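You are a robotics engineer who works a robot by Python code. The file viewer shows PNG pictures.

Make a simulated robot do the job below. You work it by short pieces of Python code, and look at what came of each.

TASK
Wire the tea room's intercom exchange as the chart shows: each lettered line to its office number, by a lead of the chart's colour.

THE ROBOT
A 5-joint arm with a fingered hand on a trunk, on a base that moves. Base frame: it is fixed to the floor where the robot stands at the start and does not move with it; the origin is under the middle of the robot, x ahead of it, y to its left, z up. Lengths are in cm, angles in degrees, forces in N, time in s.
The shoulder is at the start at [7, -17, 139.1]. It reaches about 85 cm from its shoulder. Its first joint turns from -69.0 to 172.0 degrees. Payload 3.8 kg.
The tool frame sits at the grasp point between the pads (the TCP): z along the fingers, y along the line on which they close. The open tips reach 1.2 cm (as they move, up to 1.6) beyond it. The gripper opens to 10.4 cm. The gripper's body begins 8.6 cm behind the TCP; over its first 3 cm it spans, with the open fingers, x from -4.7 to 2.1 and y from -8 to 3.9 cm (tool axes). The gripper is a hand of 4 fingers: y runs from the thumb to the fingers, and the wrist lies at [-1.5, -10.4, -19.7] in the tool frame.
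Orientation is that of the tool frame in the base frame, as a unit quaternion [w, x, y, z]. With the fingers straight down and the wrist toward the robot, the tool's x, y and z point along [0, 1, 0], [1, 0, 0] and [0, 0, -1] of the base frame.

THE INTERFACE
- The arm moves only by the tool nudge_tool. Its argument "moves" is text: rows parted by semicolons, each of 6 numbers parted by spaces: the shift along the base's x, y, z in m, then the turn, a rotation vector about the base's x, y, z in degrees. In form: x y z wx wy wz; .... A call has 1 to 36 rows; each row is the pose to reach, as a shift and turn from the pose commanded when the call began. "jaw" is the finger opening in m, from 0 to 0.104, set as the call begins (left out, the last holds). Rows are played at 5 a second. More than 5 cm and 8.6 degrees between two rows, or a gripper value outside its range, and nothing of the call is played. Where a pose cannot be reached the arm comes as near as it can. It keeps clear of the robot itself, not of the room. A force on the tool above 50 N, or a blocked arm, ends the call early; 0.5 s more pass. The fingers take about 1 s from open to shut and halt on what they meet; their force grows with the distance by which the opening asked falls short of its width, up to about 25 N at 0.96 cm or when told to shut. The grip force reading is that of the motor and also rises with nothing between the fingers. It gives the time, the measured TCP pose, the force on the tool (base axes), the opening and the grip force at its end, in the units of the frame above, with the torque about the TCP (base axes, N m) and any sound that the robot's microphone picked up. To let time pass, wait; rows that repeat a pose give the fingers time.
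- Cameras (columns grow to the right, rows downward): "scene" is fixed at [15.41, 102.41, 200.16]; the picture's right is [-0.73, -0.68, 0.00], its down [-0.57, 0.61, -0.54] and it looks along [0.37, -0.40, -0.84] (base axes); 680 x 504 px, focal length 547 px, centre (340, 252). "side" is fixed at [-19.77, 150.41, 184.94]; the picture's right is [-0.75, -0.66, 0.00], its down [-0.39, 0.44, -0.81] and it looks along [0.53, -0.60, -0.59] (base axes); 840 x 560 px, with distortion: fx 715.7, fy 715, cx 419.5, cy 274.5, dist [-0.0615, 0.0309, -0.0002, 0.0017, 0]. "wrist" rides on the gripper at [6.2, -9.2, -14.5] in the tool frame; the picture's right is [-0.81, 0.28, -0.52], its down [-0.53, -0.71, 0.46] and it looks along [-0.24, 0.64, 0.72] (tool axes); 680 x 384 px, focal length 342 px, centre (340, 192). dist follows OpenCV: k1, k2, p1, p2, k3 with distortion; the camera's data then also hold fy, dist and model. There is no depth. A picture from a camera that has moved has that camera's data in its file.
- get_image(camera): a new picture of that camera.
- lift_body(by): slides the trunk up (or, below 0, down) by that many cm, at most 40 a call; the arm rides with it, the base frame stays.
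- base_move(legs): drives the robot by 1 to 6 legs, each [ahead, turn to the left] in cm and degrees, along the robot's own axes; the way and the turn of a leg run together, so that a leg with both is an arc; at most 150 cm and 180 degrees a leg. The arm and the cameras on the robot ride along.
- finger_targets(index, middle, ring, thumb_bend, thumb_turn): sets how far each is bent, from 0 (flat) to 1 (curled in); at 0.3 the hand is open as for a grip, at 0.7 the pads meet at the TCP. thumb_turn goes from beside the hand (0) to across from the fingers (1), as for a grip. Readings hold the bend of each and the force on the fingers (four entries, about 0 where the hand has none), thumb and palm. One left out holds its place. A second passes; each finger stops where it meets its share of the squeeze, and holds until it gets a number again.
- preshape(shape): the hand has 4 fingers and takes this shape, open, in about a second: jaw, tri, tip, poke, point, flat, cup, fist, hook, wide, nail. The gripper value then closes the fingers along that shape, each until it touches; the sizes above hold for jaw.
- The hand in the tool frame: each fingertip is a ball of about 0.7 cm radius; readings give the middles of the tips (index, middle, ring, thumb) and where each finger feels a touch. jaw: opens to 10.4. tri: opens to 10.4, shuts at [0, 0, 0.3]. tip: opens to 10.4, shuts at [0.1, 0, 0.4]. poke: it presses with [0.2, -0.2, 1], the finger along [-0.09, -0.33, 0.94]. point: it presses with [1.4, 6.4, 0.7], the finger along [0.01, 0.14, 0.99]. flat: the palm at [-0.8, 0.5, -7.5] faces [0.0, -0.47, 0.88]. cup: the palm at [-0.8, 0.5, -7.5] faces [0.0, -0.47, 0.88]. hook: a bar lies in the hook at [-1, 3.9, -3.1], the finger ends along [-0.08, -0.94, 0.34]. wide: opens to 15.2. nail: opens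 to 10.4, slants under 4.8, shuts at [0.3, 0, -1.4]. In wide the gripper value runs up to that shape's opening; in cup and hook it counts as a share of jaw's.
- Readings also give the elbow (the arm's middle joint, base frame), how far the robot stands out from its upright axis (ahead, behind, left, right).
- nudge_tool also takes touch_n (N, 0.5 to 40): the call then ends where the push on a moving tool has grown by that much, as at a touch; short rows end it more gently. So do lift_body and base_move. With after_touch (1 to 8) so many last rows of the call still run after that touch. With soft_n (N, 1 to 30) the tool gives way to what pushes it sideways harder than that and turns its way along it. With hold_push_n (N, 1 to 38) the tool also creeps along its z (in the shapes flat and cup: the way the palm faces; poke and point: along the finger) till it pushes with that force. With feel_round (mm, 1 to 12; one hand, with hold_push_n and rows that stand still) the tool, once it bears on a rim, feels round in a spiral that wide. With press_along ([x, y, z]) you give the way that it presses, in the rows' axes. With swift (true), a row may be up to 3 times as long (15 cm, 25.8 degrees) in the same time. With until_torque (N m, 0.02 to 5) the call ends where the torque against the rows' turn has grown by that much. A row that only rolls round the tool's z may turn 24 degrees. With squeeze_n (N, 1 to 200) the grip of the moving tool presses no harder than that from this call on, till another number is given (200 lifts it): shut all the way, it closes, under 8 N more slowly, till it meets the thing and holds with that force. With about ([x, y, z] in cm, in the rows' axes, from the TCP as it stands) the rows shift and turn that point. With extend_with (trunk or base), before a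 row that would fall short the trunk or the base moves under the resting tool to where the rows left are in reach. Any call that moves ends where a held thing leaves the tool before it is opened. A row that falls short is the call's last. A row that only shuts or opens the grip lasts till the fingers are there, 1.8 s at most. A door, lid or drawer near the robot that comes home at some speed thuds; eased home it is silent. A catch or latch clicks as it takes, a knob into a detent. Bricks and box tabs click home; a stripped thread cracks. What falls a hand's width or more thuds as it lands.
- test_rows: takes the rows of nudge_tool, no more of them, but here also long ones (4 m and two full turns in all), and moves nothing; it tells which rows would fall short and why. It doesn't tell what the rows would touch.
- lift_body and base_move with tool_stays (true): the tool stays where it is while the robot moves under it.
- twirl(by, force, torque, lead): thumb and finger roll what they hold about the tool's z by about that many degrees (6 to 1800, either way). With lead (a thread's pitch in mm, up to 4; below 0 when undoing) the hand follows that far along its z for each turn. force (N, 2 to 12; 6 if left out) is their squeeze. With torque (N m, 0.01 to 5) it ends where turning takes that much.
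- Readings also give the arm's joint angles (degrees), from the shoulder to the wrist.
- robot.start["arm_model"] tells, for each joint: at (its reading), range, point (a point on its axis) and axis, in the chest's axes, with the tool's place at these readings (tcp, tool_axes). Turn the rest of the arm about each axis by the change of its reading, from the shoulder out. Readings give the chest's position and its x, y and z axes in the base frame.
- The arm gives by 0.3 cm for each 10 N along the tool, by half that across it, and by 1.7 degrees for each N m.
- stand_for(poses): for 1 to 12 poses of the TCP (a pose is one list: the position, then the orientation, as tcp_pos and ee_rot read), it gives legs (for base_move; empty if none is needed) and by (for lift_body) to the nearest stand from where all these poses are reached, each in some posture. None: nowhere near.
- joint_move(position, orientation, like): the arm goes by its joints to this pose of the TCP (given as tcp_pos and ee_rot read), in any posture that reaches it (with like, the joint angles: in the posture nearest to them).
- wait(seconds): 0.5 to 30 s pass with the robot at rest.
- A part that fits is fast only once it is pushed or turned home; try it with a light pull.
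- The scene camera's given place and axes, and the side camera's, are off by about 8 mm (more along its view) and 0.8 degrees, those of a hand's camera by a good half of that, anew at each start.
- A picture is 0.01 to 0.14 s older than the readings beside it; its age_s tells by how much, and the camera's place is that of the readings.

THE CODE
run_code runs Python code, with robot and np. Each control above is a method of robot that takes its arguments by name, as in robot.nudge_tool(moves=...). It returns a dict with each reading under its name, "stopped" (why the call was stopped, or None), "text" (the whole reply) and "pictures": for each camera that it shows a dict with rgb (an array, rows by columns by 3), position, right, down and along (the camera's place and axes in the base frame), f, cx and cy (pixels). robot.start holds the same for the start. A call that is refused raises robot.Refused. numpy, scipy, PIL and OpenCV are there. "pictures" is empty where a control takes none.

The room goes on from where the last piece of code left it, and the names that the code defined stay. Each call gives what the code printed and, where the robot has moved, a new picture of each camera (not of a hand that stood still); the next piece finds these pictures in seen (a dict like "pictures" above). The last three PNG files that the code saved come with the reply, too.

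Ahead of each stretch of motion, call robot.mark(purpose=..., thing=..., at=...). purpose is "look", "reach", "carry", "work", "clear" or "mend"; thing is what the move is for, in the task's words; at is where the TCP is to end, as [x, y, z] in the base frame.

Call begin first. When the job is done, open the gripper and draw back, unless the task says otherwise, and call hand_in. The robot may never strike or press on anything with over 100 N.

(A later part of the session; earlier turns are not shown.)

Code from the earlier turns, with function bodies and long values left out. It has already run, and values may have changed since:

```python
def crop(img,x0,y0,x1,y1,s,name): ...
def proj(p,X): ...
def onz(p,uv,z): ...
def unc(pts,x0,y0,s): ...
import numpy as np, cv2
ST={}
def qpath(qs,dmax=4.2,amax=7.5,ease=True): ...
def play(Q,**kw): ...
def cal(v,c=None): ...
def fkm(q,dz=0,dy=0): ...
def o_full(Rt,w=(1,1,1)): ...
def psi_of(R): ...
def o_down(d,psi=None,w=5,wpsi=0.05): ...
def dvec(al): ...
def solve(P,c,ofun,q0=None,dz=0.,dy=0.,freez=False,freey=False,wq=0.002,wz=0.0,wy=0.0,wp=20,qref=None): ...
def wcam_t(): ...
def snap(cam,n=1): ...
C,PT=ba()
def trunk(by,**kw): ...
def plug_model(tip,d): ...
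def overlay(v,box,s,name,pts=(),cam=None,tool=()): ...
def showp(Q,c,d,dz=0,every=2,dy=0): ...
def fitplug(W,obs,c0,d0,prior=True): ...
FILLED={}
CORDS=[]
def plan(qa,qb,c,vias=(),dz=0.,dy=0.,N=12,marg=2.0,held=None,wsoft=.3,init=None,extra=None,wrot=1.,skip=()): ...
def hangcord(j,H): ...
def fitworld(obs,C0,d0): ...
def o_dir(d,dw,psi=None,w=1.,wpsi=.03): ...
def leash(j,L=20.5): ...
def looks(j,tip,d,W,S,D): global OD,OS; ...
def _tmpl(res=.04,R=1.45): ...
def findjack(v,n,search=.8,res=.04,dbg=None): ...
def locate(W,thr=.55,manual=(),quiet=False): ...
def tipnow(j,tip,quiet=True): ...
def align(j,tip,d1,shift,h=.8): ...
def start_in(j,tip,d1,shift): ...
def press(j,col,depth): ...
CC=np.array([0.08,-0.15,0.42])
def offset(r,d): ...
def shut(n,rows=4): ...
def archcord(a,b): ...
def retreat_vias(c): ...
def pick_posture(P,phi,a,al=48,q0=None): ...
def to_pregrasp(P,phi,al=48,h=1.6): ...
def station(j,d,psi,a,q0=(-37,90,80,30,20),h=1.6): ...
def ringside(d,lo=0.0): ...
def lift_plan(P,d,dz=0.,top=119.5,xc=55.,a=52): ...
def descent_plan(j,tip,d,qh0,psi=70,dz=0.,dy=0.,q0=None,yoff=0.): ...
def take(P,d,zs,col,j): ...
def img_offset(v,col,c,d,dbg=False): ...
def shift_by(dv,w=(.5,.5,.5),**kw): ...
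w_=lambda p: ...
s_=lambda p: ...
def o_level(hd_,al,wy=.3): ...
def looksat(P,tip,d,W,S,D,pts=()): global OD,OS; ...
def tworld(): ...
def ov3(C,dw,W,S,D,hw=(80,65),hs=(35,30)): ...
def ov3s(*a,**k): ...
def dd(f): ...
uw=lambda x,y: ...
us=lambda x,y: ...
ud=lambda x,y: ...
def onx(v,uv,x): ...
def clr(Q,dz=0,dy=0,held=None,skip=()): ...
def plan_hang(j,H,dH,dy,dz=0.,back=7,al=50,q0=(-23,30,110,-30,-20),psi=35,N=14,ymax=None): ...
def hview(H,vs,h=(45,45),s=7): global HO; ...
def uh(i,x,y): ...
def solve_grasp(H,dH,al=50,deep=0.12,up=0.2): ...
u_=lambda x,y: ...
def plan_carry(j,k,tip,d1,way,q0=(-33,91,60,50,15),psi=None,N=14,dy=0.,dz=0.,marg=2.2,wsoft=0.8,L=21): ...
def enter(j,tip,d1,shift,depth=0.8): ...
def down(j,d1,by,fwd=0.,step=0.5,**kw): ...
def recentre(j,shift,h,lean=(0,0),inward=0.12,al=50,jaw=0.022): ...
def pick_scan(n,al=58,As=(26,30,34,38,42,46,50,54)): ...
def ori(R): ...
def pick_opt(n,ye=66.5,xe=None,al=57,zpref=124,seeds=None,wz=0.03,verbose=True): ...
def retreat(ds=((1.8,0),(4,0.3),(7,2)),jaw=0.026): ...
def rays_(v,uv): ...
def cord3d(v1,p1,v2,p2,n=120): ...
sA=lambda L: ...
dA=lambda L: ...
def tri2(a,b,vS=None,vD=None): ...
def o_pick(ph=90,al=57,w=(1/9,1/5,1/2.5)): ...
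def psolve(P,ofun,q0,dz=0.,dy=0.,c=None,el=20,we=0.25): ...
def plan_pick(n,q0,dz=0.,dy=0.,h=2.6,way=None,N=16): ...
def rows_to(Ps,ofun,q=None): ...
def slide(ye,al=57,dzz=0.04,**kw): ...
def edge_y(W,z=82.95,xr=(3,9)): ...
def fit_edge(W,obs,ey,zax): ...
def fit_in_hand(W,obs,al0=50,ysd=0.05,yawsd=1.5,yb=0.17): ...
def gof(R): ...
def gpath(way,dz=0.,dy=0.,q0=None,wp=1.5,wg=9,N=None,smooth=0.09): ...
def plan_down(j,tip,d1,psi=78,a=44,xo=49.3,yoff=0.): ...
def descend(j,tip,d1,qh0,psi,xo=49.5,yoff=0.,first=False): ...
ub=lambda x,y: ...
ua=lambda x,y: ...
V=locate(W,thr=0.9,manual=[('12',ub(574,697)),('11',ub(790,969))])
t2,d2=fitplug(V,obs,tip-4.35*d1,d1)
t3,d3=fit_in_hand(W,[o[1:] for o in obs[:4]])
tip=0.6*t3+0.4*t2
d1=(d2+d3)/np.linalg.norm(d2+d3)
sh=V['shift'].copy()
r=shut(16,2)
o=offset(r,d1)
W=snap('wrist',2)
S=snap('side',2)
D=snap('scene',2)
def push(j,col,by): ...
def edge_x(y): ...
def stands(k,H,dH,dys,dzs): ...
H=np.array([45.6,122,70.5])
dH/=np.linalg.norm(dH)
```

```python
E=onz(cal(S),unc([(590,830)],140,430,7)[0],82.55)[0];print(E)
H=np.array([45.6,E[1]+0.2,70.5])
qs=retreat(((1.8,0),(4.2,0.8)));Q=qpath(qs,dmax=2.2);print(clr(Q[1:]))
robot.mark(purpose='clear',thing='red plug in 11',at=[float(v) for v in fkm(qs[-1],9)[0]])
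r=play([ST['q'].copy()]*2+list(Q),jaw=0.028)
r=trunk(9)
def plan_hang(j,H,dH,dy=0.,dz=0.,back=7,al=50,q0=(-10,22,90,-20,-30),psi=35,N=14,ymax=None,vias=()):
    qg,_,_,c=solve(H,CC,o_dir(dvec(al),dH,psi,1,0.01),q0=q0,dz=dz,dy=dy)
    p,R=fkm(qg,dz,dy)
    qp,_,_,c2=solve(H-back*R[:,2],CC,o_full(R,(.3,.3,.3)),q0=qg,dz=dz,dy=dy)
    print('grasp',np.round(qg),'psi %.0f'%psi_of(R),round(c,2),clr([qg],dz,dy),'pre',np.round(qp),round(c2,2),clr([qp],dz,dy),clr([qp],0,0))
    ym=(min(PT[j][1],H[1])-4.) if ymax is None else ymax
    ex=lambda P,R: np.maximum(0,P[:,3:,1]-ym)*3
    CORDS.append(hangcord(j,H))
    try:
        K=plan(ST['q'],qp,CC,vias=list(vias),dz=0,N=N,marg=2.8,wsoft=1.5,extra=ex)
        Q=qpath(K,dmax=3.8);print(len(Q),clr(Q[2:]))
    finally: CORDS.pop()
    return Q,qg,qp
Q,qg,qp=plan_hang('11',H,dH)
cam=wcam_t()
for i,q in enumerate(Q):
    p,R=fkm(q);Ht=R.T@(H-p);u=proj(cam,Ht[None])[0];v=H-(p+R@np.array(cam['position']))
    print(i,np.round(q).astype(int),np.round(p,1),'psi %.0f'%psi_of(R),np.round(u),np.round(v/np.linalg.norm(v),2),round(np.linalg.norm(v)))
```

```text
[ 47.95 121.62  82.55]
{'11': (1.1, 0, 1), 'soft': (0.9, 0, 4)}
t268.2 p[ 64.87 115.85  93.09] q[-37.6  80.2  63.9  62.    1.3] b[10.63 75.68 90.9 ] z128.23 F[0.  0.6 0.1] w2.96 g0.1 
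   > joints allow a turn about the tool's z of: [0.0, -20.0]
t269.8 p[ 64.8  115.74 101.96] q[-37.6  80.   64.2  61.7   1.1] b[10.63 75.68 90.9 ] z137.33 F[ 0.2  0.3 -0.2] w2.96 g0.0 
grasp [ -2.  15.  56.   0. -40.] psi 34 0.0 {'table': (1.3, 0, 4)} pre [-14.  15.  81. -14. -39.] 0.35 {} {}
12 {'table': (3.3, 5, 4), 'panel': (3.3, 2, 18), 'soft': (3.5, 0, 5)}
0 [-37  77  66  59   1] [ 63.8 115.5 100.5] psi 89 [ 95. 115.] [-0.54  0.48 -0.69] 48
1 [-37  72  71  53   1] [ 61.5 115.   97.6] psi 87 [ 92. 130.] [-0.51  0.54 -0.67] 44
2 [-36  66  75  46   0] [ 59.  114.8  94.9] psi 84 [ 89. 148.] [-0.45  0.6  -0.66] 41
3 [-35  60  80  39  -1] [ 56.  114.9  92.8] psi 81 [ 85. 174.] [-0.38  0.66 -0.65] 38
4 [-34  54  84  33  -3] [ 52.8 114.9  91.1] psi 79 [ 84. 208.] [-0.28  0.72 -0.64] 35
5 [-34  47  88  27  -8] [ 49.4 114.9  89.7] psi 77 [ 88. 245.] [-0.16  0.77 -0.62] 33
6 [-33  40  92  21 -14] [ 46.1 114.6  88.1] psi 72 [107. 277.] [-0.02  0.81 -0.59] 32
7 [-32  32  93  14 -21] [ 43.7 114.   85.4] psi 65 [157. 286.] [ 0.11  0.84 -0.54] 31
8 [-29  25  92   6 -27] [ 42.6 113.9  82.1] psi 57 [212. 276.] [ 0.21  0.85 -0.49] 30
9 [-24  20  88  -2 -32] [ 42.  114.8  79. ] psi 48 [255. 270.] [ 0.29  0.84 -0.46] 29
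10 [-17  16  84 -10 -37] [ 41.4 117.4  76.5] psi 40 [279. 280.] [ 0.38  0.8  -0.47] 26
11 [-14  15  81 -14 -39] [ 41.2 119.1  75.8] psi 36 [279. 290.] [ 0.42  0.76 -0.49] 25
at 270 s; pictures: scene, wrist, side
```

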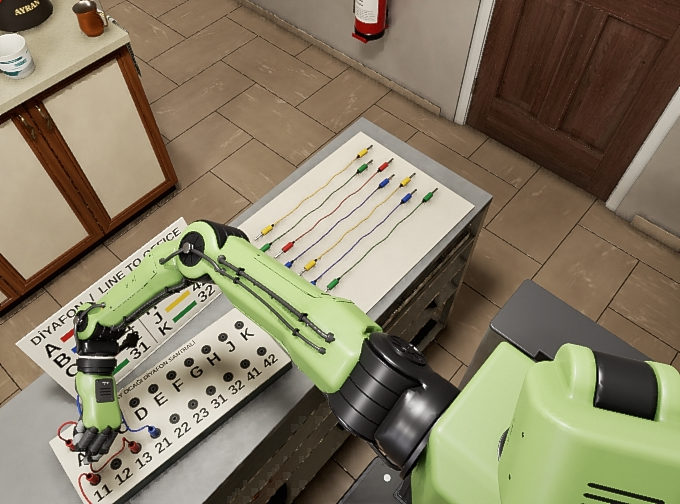

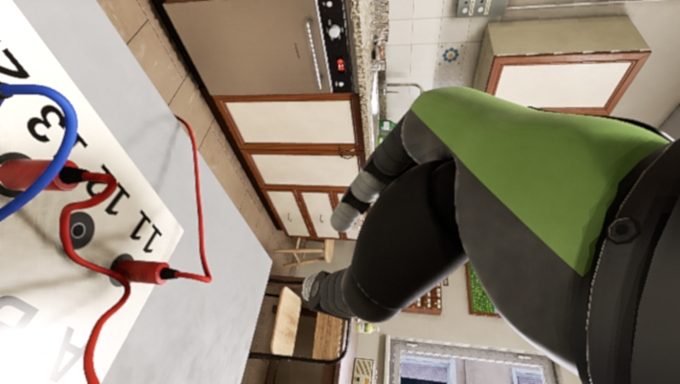

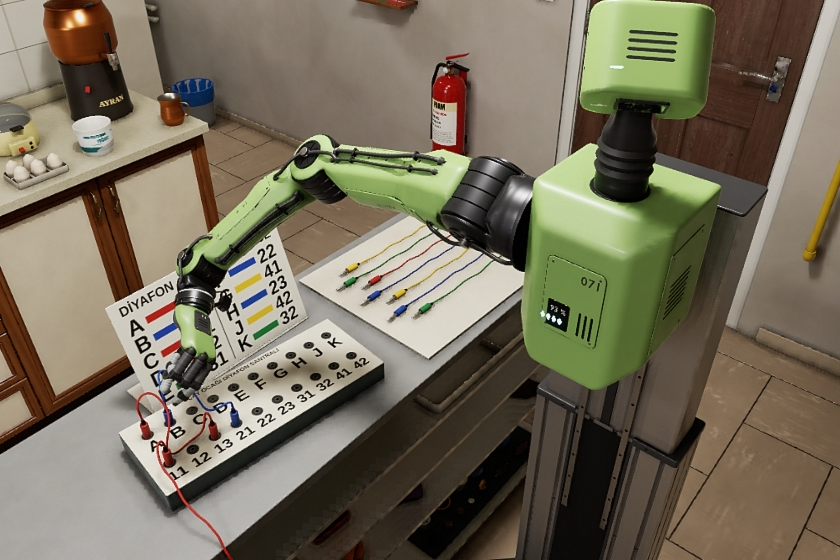

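```python
robot.mark(purpose='reach',thing='red lead, free plug',at=[float(x) for x in H])
r=play(Q[:7]);W1=snap('wrist',2)
r=play(Q[7:]);W2=snap('wrist',2)
hview(H,[W1,W2],h=(78,50),s=6)
```

```text
t271.7 p[ 46.08 114.71  88.06] q[-33.2  40.1  92.2  21.  -13.8] b[10.63 75.68 90.9 ] z137.05 F[ 0.5 -0.1  0.2] w2.96 g0.1 
   > joints allow a turn about the tool's z of: [0.0, 0.0]
t273.3 p[ 41.39 119.12  75.9 ] q[-13.6  14.9  81.1 -13.4 -38.7] b[10.63 75.68 90.9 ] z137.15 F[0.  0.1 0.2] w2.95 g0.3 
   > joints allow a turn about the tool's z of: [0.0, 0.0]
at 273 s; pictures: scene, wrist, side, a.png
```

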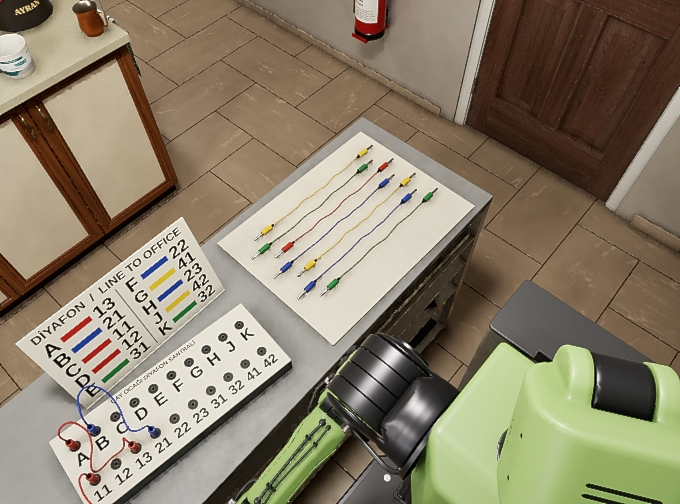

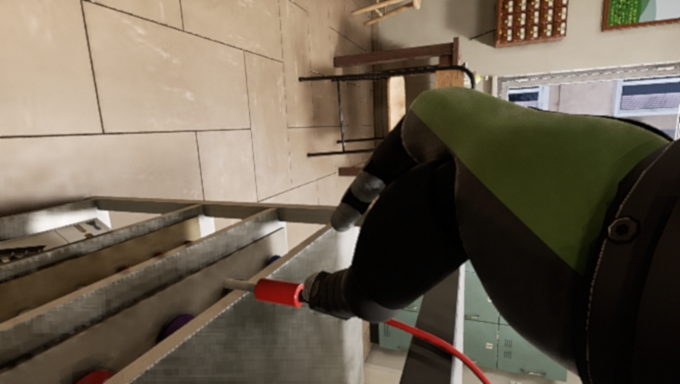

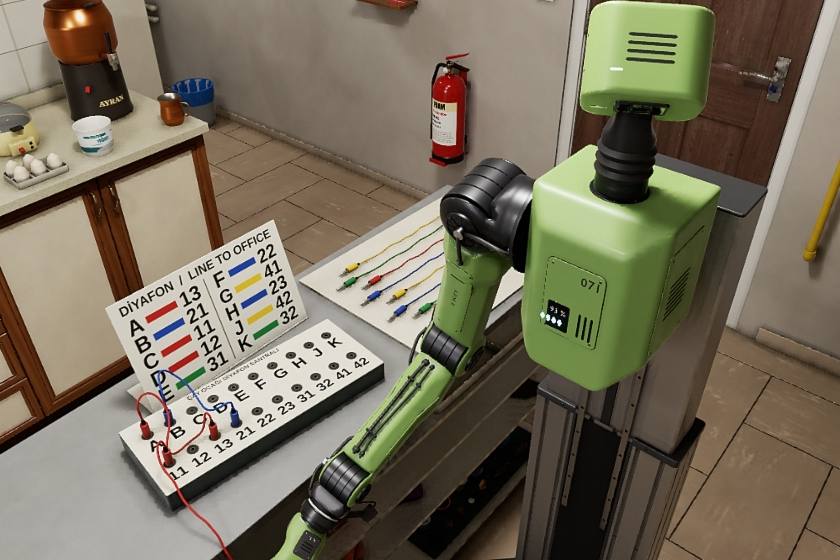

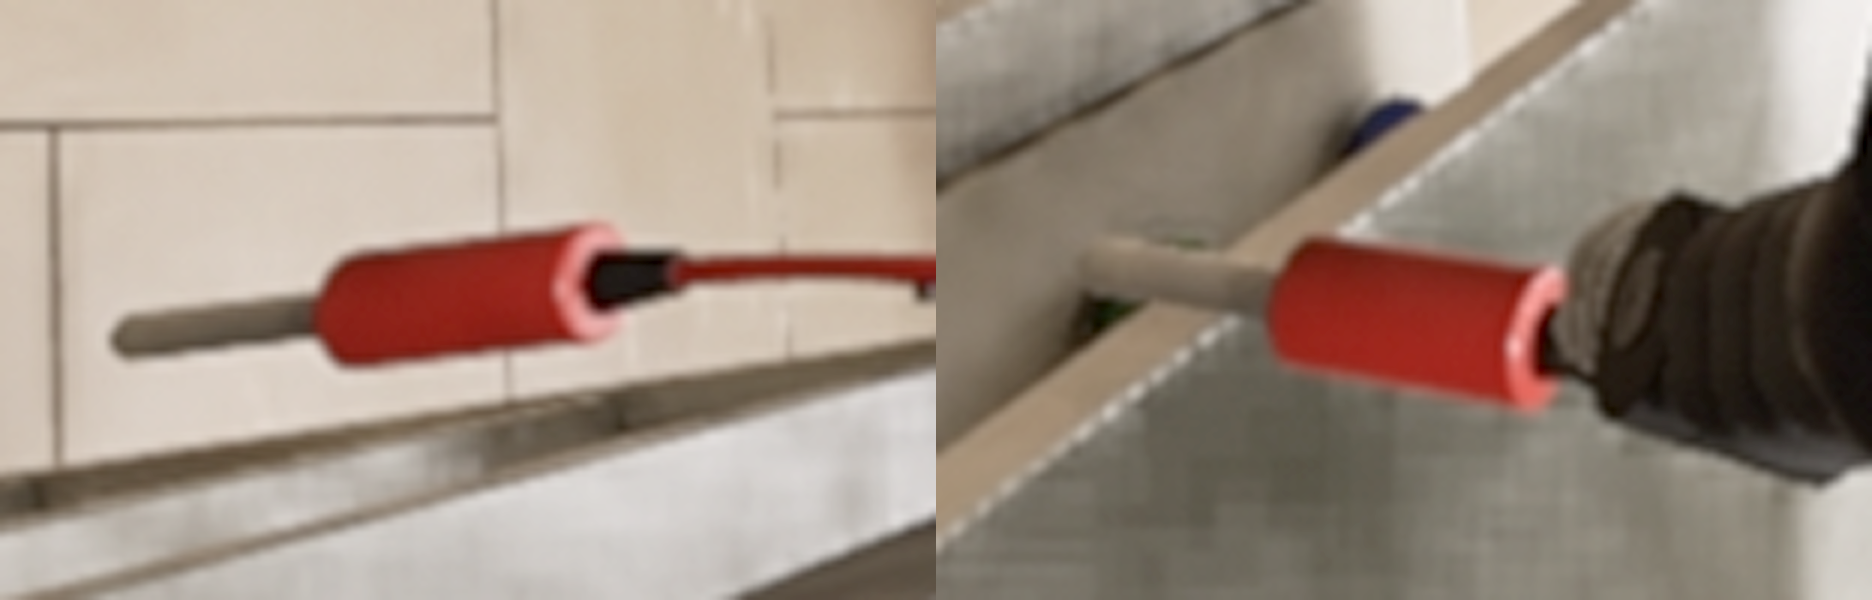

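```python
o1=[(W1,0.3,uh(0,133,336),0.5),(W1,2.85,uh(0,353,310),0.6),(W1,5.85,uh(0,592,281),0.5),(W1,6.95,uh(0,678,271),0.7)]
o2=[(W2,0.3,uh(1,1106,266),0.6),(W2,2.85,uh(1,1302,302),0.6),(W2,5.85,uh(1,1540,339),0.5)]
H,dH=fitworld(o1+o2,H,dH)
def solve_grasp(H,dH,al=50,deep=0.25,up=0.25,wd=0.35):
    d=dvec(al);ps=psi_of(ST['R'])
    of=lambda R: np.r_[np.degrees(np.arctan2(*(R.T@dH)[[0,2]]))-al,np.degrees((R.T@dH)[1])*wd,(psi_of(R)-ps)*0.12]
    qg,_,_,c=solve(H-up*dH,CC,of,q0=ST['q'])
    p,R=fkm(qg);n=R@np.array([-d[2],0,d[0]])
    T=H-up*dH+deep*n
    cc=CC+[0,0.15,0]
    qg,_,_,c=solve(T,cc,of,q0=qg)
    p,R=fkm(qg)
    qm,_,_,c2=solve(T-2.5*R[:,2],cc,o_full(R,(.3,.3,.3)),q0=qg)
    print(np.round(qg,1),'psi %.0f'%psi_of(R),round(c,3),R.T@dH,clr([qg]),np.round(qm,1))
    return qg,qm
qg,qm=solve_grasp(H,dH)
r=play(qpath([ST['q'],qm],dmax=2.2));W3=snap('wrist',3)
hview(H,[W3],h=(78,50),s=8)
```

```text
centre [ 45.48 121.29  70.86] dir [-0.03 -0.03 -1.  ] sd [0.02 0.05 0.04 0.03 0.02 0.3 ] res [ 1.9 -0.6 -1.3 -0.   0.7  0.1  1.5  0.  -0.4  1.1 -1.9 -0.4 -0.8  0.1  0.1 -0.2  0. ]
[ -4.1  15.5  58.4   1.5 -42.8] psi 36 0.006 [ 0.77 -0.    0.64] {'table': (1.1, 0, 4)} [ -8.7  15.5  68.   -3.7 -42.2]
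t274.1 p[ 44.16 120.41  73.22] q[ -8.5  15.6  67.6  -3.6 -42.3] b[10.63 75.68 90.9 ] z137.07 F[-0.5 -0.6 -0.8] w2.95 g0.0 
   > joints allow a turn about the tool's z of: [0.0, 0.0]
at 274 s; pictures: scene, wrist, side, a.png
```

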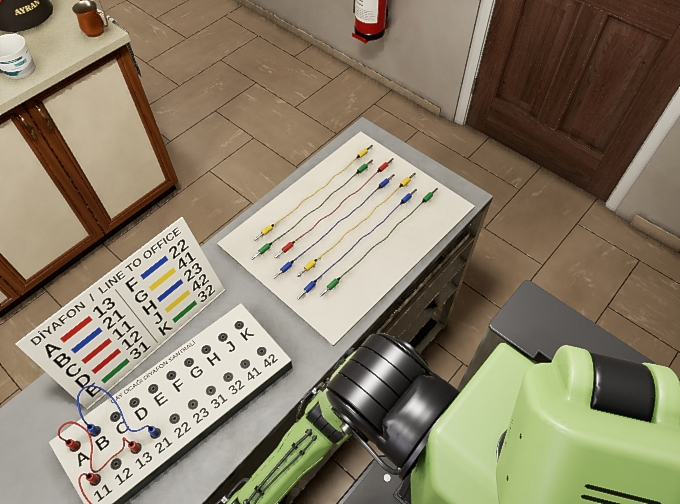

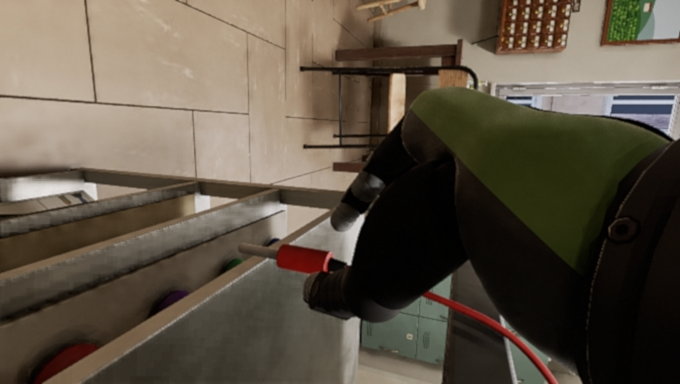

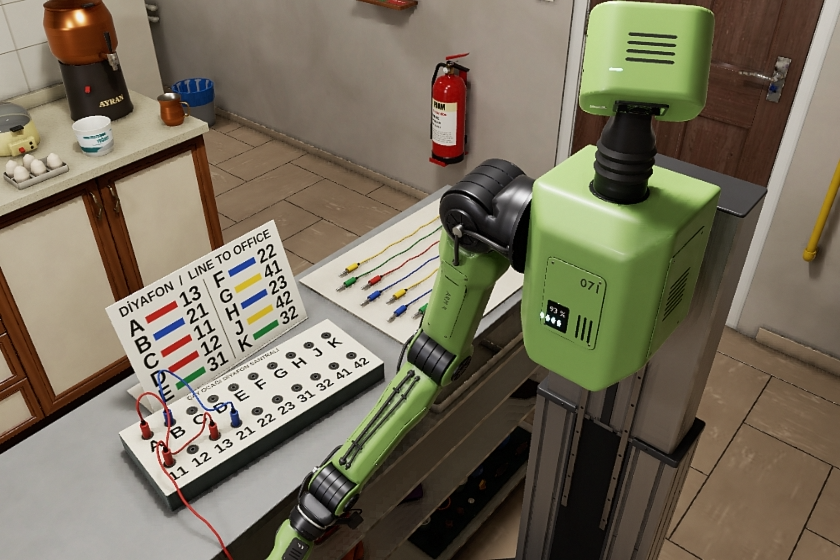

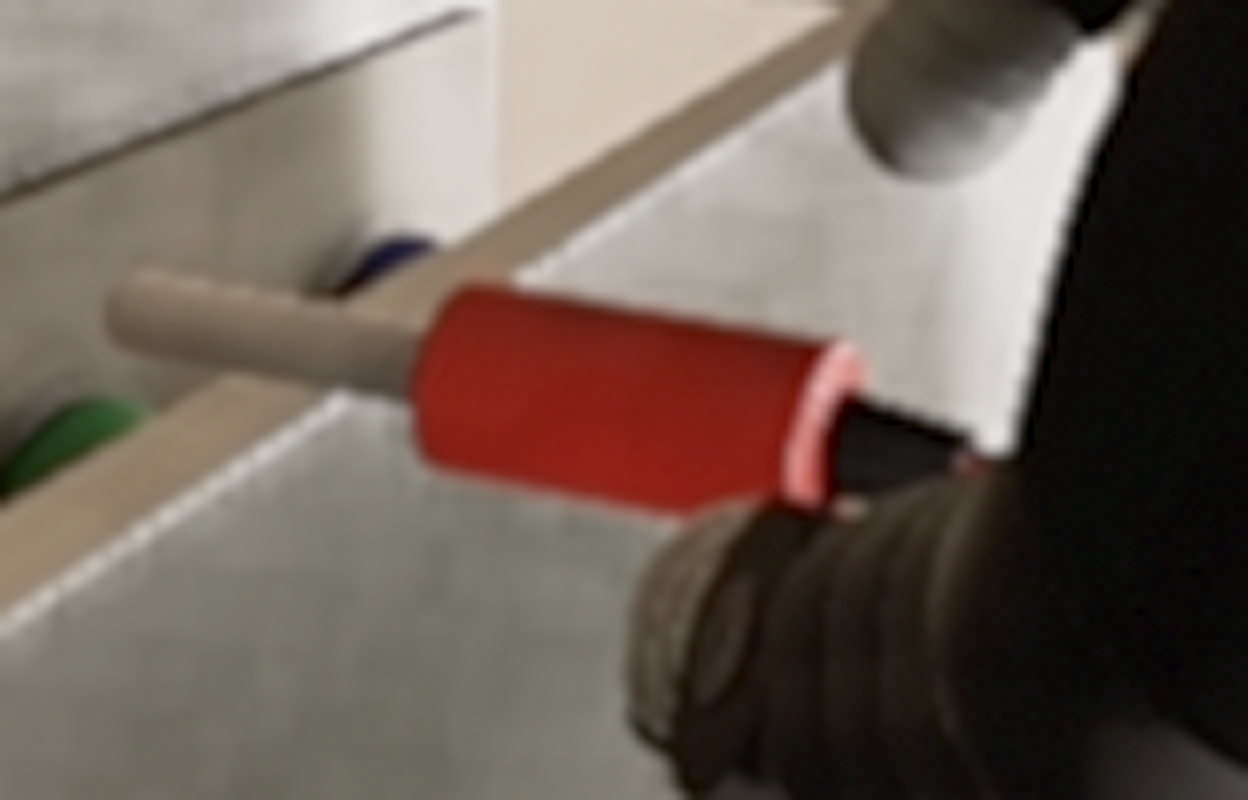

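```python
o3=[(W3,0.3,uh(0,145,312),0.4),(W3,2.85,uh(0,451,374),0.5),(W3,5.85,uh(0,830,437),0.5),(W3,6.95,uh(0,968,466),0.8)]
Ha,dHa=fitworld(o3+o1,H,dH)
Hb,dHb=fitworld(o3+o1+o2,H,dH)
Hc=(Ha+Hb)/2;dHc=dHb
if np.linalg.norm(Ha-Hb)<0.35:
    qg,qm=solve_grasp(Hc,dHc,al=50,deep=0.2)
    r=play(qpath([ST['q'],qg],dmax=1.2))
    r=shut(5.5,5)
    d1=dvec(50);print(offset(r,d1),np.linalg.norm(ST['tips'][0]-ST['tips'][3]))
    W=snap('wrist',2);S=snap('side',1);D=snap('scene',1)
    tip=CC+4.6*d1
    overlay(W,(190,195,370,295),6,'a.png',tool=plug_model(tip,d1))
```

```text
centre [ 45.47 121.34  70.81] dir [-0.03 -0.04 -1.  ] sd [0.02 0.05 0.03 0.01 0.01 0.3 ] res [ 0.3  1.2 -1.4 -1.  -1.2  0.5  0.7 -0.   1.3 -1.  -1.5 -0.3  0.7 -0.   1.5 -0.1 -0.   0.   0. ]
centre [ 45.48 121.33  70.83] dir [-0.04 -0.04 -1.  ] sd [0.02 0.05 0.03 0.01 0.01 0.3 ] res [ 0.8  1.4 -1.  -0.7 -0.8  1.   1.   0.4  1.7 -1.1 -1.3 -0.2  0.9  0.1  1.7  0.  -0.6  0.4 -1.9 -1.1 -0.8 -0.8 -0.   0.   0. ]
[ -4.   15.5  58.3   0.9 -42.6] psi 36 0.015 [ 0.77 -0.    0.64] {'table': (1.1, 0, 4)} [ -8.6  15.4  68.   -4.3 -42. ]
t274.9 p[ 45.23 121.22  71.24] q[ -4.   15.3  58.2   1.3 -42.6] b[10.63 75.68 90.9 ] z137.07 F[-0.7 -0.7 -0.6] w2.95 g0.0 
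   > joints allow a turn about the tool's z of: [0.0, 0.0]
t277.1 p[ 45.22 121.22  71.29] q[ -4.1  15.4  58.3   1.2 -42.6] b[10.63 75.68 90.9 ] z137.07 F[-0.1  0.3  0.2] w1.30 g5.6 
   > mean force: [-0.15, 0.01, 0.01]
   > touch: [[-0.01, 0.71, 0.42], -, -, [0.08, -0.81, 0.31]]
   > joints allow a turn about the tool's z of: [0.0, 0.0]
0.030217722644369532 2.6662895566685925
at 277 s; pictures: scene, wrist, side, a.png
```

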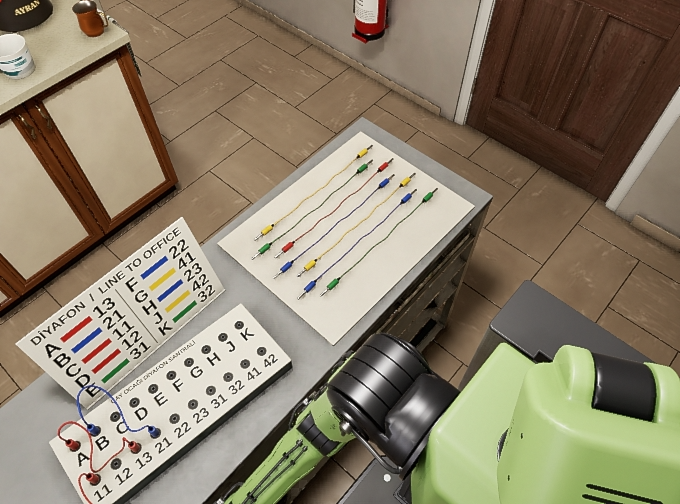

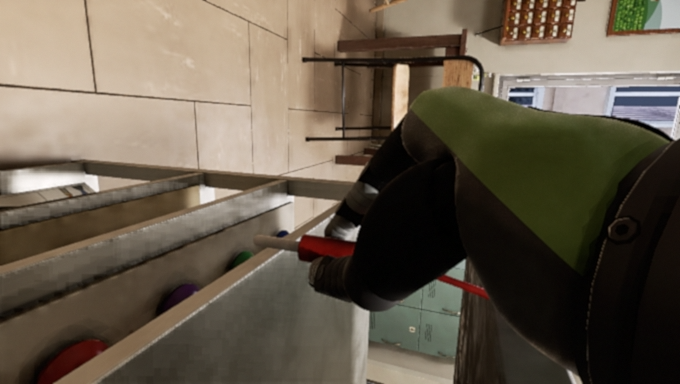

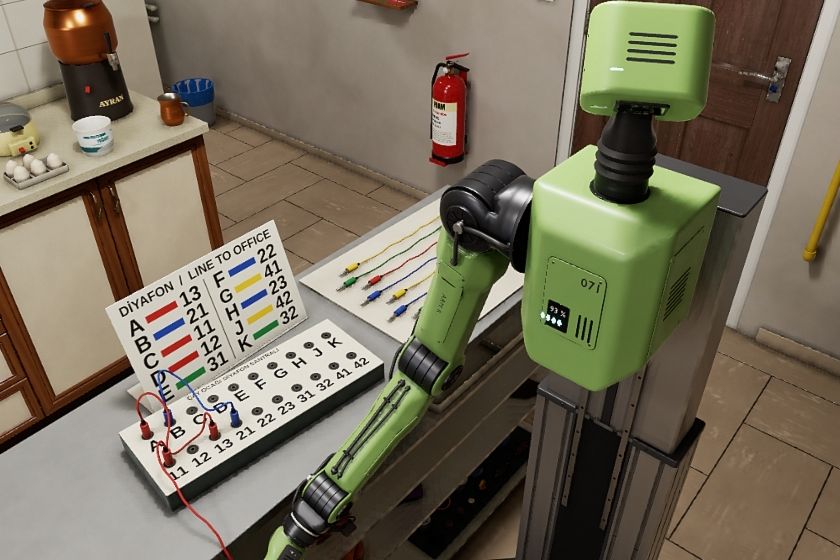

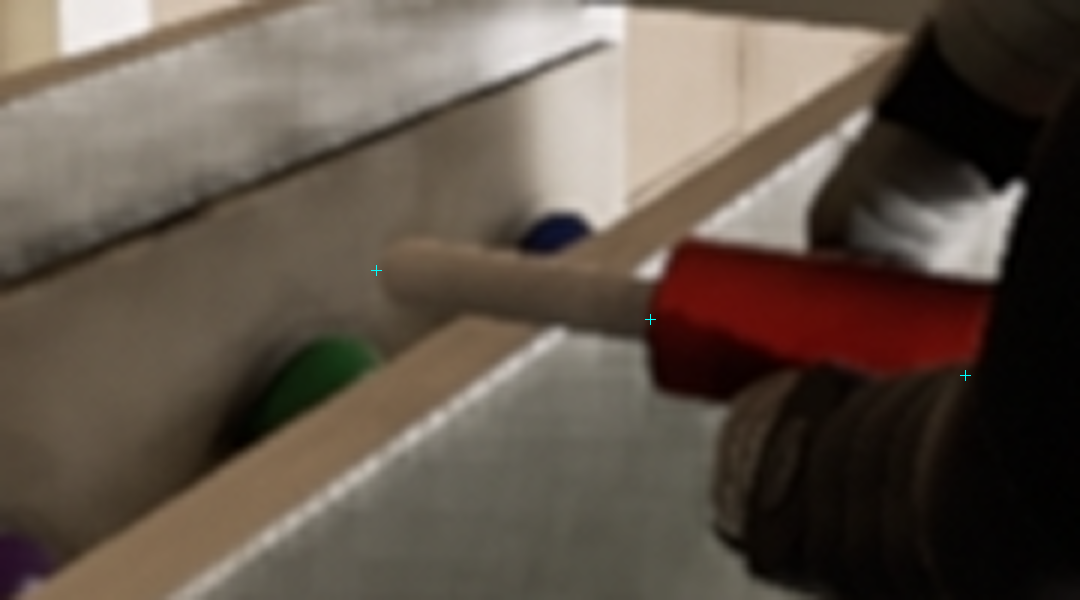

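```python
tip,d1=fit_in_hand(W,[(0.3,uw(412,272),0.5),(None,uw(620,305),0.4),(2.85,uw(672,314),0.8)])
Q,qh=plan_carry('11','C',tip,d1,[(43.8,120.5,78),(45.5,119,90),(52,118,100),(61,117,107),(69.5,114,107),(73.2,110,100)],q0=(-39,71,54,55,-4))
showp(Q,CC,d1,every=3)
c_=clr(Q[2:],held=tip)
if min(v[0] for k,v in c_.items() if k!='soft')>1.5:
    robot.mark(purpose='carry',thing='red plug to jack C',at=[float(x) for x in fkm(qh)[0]])
    r=play(Q);print(offset(r,d1))
    W=snap('wrist',2);S=snap('side',2);D=snap('scene',2)
    V=locate(W)
    looks('C',tip,d1,W,S,D)
```

```text
alpha 53.0 yaw -2.3 along 0.29 offset 0.23 y -0.01 ct [-0.    0.1   0.32] res [ 0.7 -0.4  0.2 -1.  -0.1 -0.3 -1.5]
hover [-35.2  67.1  51.8  55.2  -6. ] psi 66 0.0 {'soft': (1.0, 0, 19)} home {'panel': (1.9, 0, 4), 'soft': (-0.9, 0, 2)}
21 {'table': (2.3, 0, 4), 'soft': (1.0, 18, 19)}
[ -6  16  62   2 -39] pinch [ 45.2 121.1  72.1] pin [-0.1  -0.05 -0.99] g [ 0.72 -0.06  0.69] psi 38
[-19  24  81  11 -16] pinch [ 44.2 119.9  80.9] pin [-0.37  0.19 -0.91] g [ 0.6  -0.41  0.68] psi 60
[-25  39  84  33  -2] pinch [ 46.1 119.1  90.6] pin [-0.51  0.27 -0.82] g [ 0.6  -0.6   0.53] psi 83
[-27  57  76  57   8] pinch [ 51.7 118.3  98.7] pin [-0.55  0.17 -0.82] g [ 0.65 -0.6   0.46] psi 100
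[-26  71  63  74  13] pinch [ 59.2 117.2 105. ] pin [-0.48  0.07 -0.88] g [ 0.71 -0.51  0.49] psi 106
[-29  76  49  80  11] pinch [ 68.3 114.3 105.8] pin [-0.31  0.05 -0.95] g [ 0.75 -0.35  0.57] psi 96
[-34  71  48  67   0] pinch [ 72.9 110.3  98.3] pin [-0.1   0.03 -0.99] g [ 0.78 -0.15  0.6 ] psi 77
[-35  67  52  55  -6] pinch [ 73.4 109.   93.5] pin [ 0. -0. -1.] g [ 0.8  -0.04  0.6 ] psi 66
t281.8 p[ 73.12 108.82  93.83] q[-35.4  66.9  52.4  54.4  -6. ] b[10.63 75.68 90.9 ] z137.33 F[1.1 0.7 0. ] w1.30 g5.2 
   > touch: [[-0.07, 0.75, 0.4], -, -, [0.02, -0.86, 0.31]]
   > joints allow a turn about the tool's z of: [0.0, 0.0]
0.10555669298655497
C 0.75 [-0.16 -0.03]; D 0.77 [-0.16 -0.  ]; E 0.69 [-0.1   0.04]; 
shift [ 0.16 -0.1   0.07  0.   -0.02 -0.17] res [ 0.1  0.2 -0.   0.8  0.  -0.6]
at 282 s; pictures: scene, wrist, side, a.png
```

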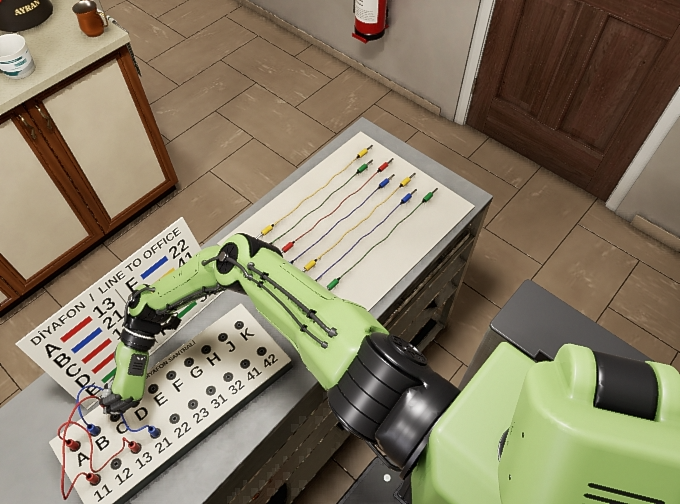

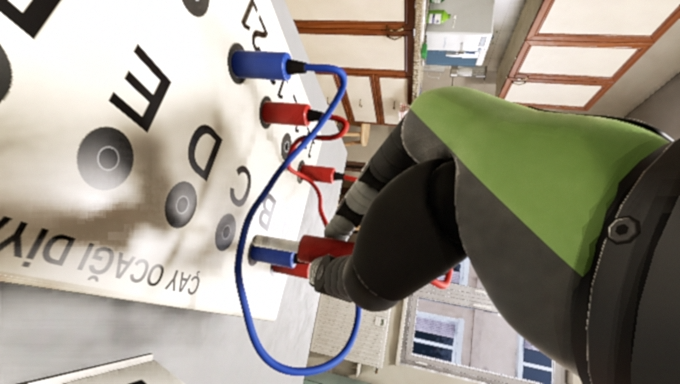

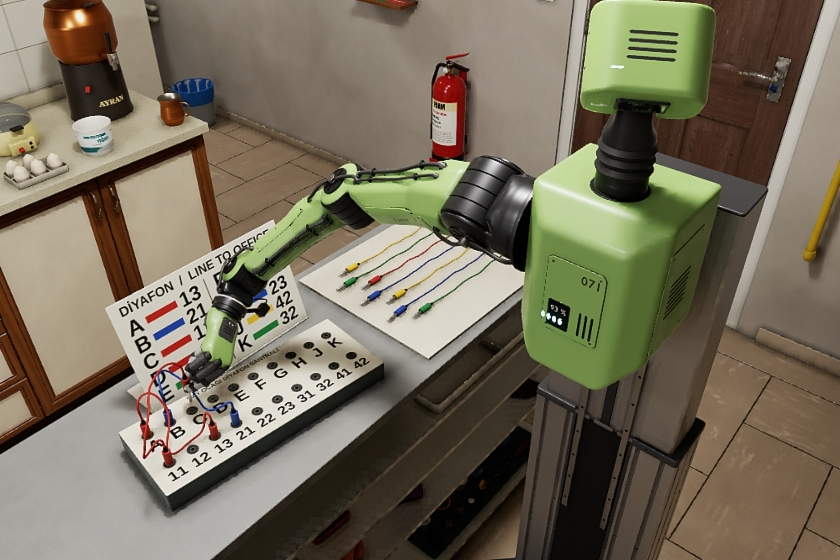

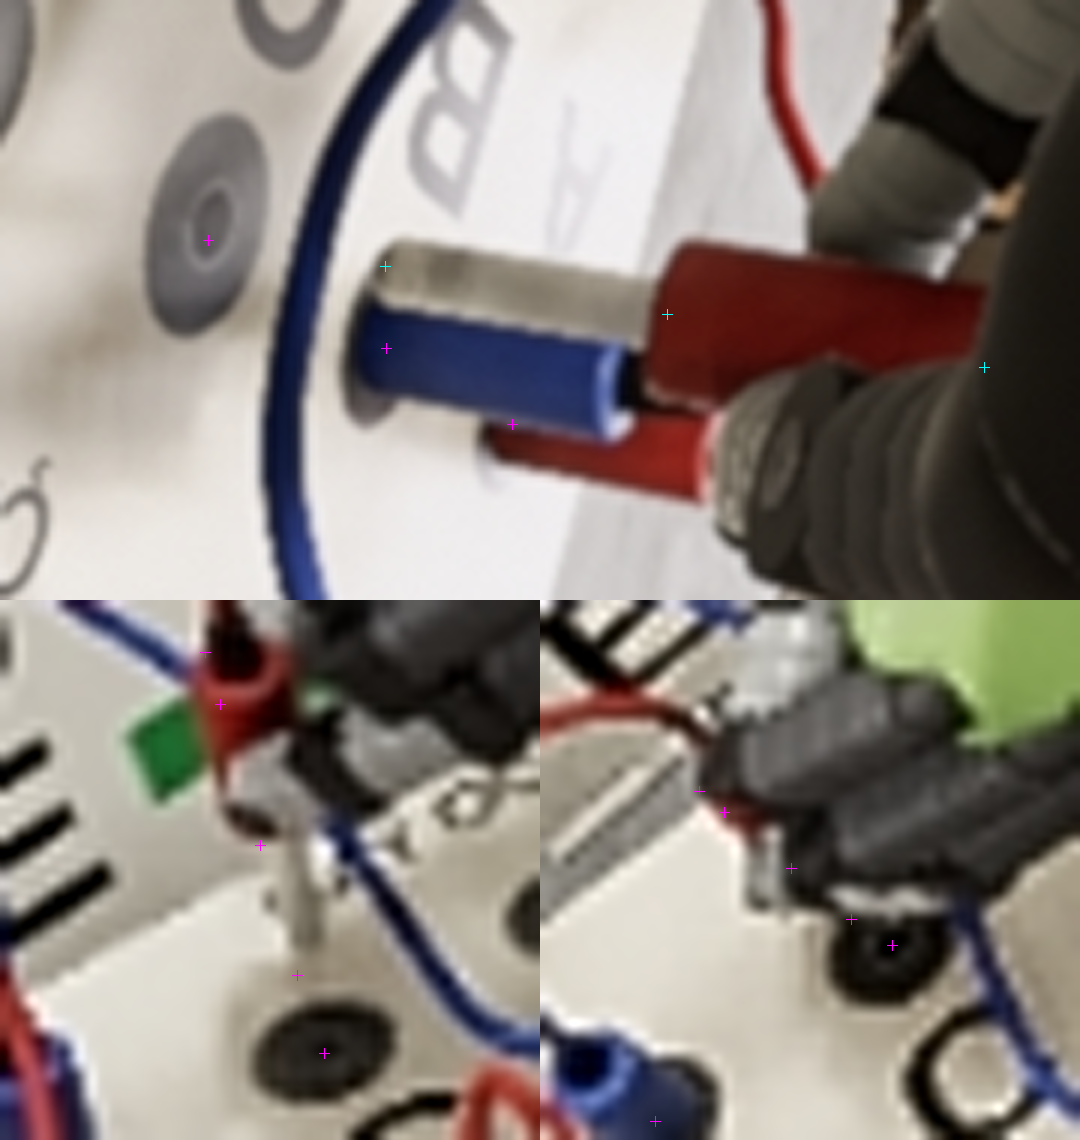

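```python
obs=[(V,0.3,uw(408,273),0.4),(V,None,uw(620,308),0.4),(V,2.85,uw(674,317),0.8),
     (S,0.15,us(309,944),0.6),(S,None,us(290,860),0.6),(S,5.85,us(245,670),0.6)]
t2,d2=fitplug(V,obs,tip-4.35*d1,d1)
t3,d3=fit_in_hand(W,[o[1:] for o in obs[:3]])
for t,d in ((t2,d2),(t3,d3)): print(ST['R']@d, V['tp']+V['tR']@t-PT['C'])
print(ST['tips'])
```

```text
tip [ 3.63 -0.32  3.01] d [ 0.8  -0.06  0.6 ] alpha 53.1 yaw -3.6 len 4.24 off [ 0.15 -0.12 -0.21] res [ 0.5  0.6 -0.9 -1.1 -0.8 -0.2 -0.9 -0.6 -1.5  1.2 -2.   1.   0.1  0.  -0.1]
alpha 54.9 yaw -3.2 along 0.28 offset 0.29 y -0.02 ct [-0.    0.1   0.32] res [ 0.9 -0.4  0.3 -1.5 -0.1 -0.4 -2.1]
[ 0.02 -0.01 -1.  ] [ 0.19 -0.35  2.02]
[ 0.   -0.04 -1.  ] [ 0.14 -0.13  1.92]
[[ 0.02  1.25  0.46]
 [-0.8  -0.18 -5.72]
 [-2.46 -0.53 -6.51]
 [-0.03 -1.4   0.17]]
at 282 s; pictures: none, as the robot has not moved
```

```python
tip=0.5*t3+0.5*t2;d1=(d2+d3)/np.linalg.norm(d2+d3)
robot.mark(purpose='work',thing='red plug into jack C',at=[float(x) for x in ST['p']-[0,0,4.8]])
sh=V['shift'].copy()
depth,r=enter('C',tip,d1,sh,depth=0.75)
W=snap('wrist',2);S=snap('side',2);D=snap('scene',2)
V=locate(W)
looks('C',tip,d1,V,S,D)
```

```text
enter [-31.6  61.6  52.4  48.8  -7.2] 0.002 psi 60
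t284.0 p[ 73.07 109.03  90.91] q[-31.8  62.   52.1  49.7  -6.9] b[10.63 75.68 90.9 ] z136.99 F[0.4 1.4 0.2] w1.30 g5.3 
   > touch: [[0.0, 0.68, 0.4], -, -, [-0.03, -0.82, 0.28]]
   > joints allow a turn about the tool's z of: [0.0, 0.0]
tip rel. jack [ 0.11 -0.04 -0.92] offset 0.06
D 0.72 [-0.04 -0.09]; E 0.59 [ 0.02 -0.01]; 
shift [ 0.02 -0.09  0.08  0.02 -0.01 -0.16] res [ 0.2  1.  -0.1 -0.6]
at 284 s; pictures: scene, wrist, side, a.png
```

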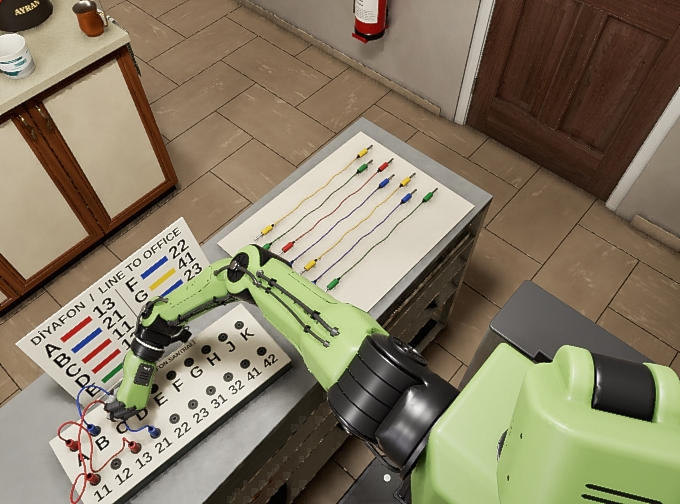

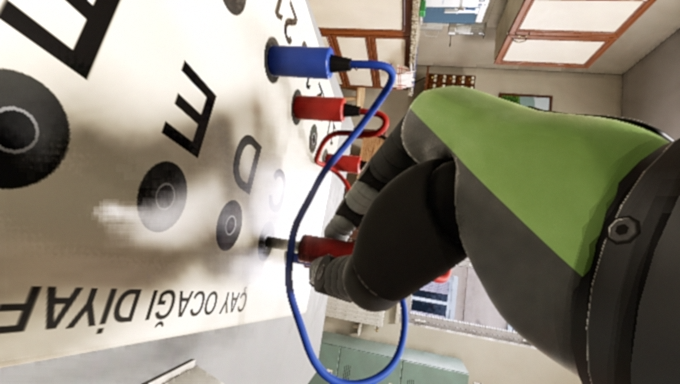

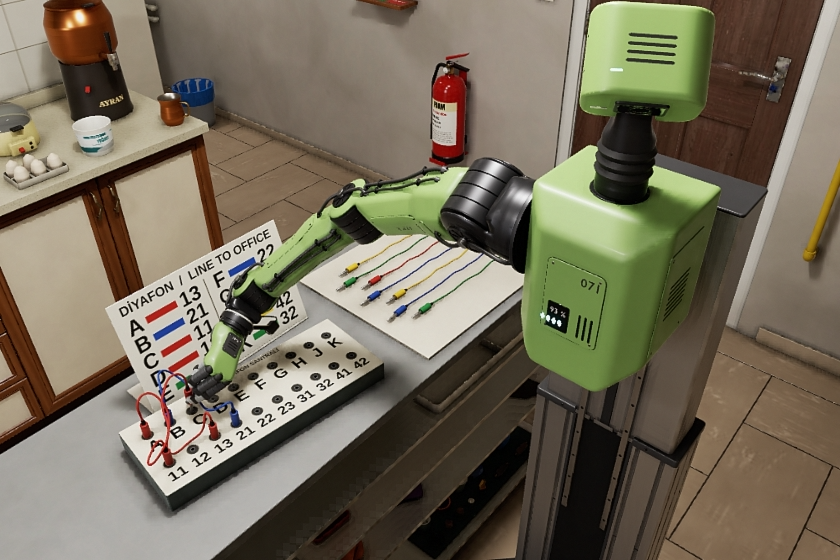

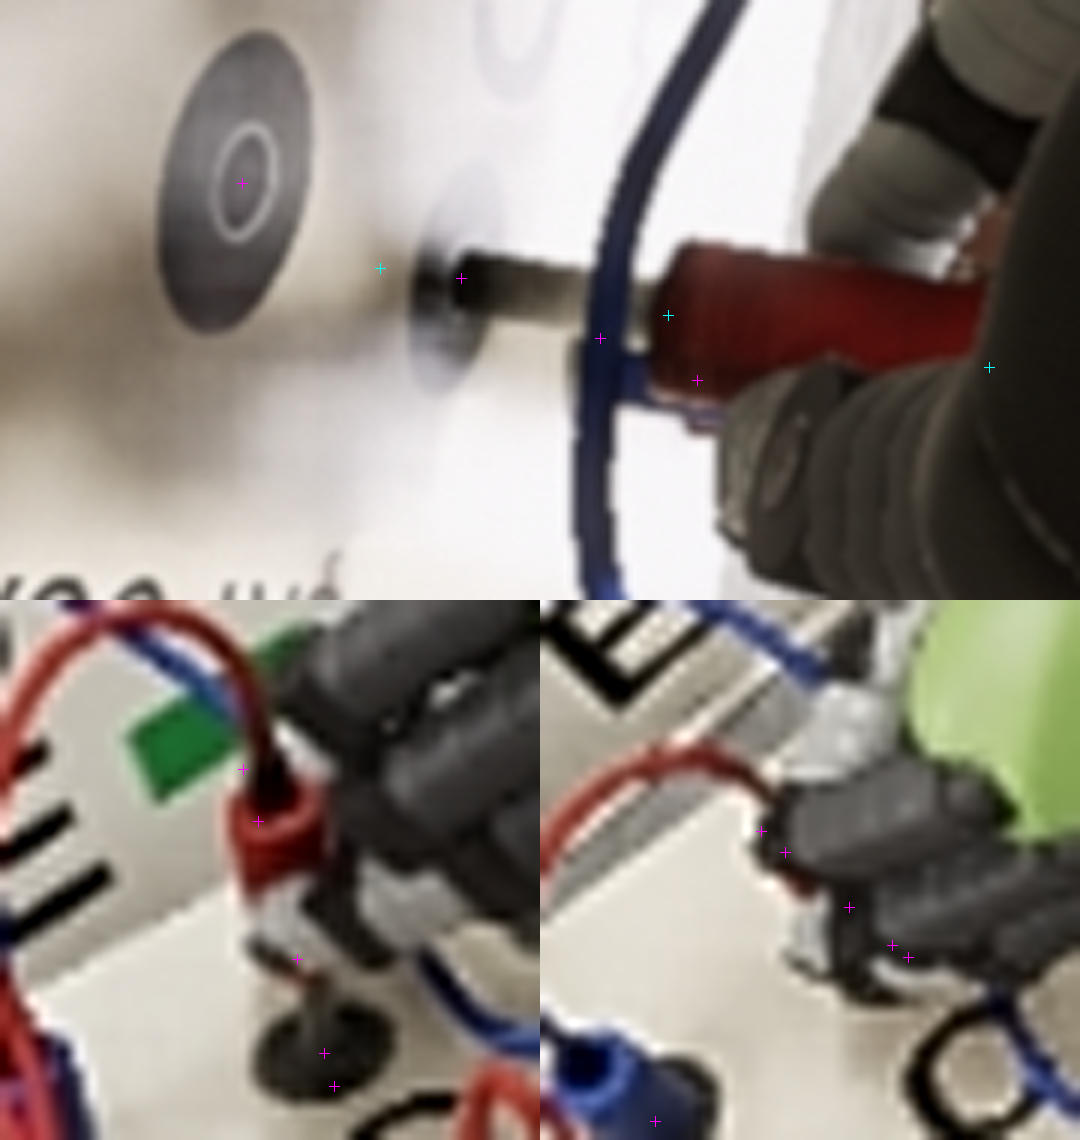

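```python
r=shut(16,2);o=offset(r,d1);print(o)
if o<0.25: ok=push('C','red',2.75)
W=snap('wrist',2);S=snap('side',2);D=snap('scene',2)
looks('C',tip,d1,W,S,D)
x=pick_opt('p3',al=50)
```

```text
t284.9 p[ 73.02 109.12  91.02] q[-31.8  62.1  52.1  49.8  -6.8] b[10.63 75.68 91.  ] z136.99 F[-0.5  0.6 -0.5] w1.03 g12.0 
   > mean force: [-0.77, 0.09, 0.16]
   > touch: [[0.16, 0.67, 0.38], -, -, [0.17, -0.67, 0.27]]
   > joints allow a turn about the tool's z of: [0.0, 0.0]
0.0811670104862069
t287.1 p[ 72.83 109.07  88.6 ] q[-31.7  62.1  52.   50.1  -6.6] b[10.63 75.68 90.9 ] z134.30 F[-4.1 -3.3  9.7] w0.98 g16.3 
   > touch: [[0.34, 0.64, 0.47], -, -, [-0.7, -0.75, 0.15]]
NO SNAP
p3 c0.56 yb 19.9 z 136.6 [-19  53  54 -12 132] [92. 52. -0.] [ 17  42  26 -11 108] [86. 50.  1.]
p3 c0.76 yb 30.6 z 142.1 [-11  46  17  29 119] [100.  49.  -1.] [  7  42  17   7 112] [89. 50. -0.]
at 287 s; pictures: scene, wrist, side, a.png
```

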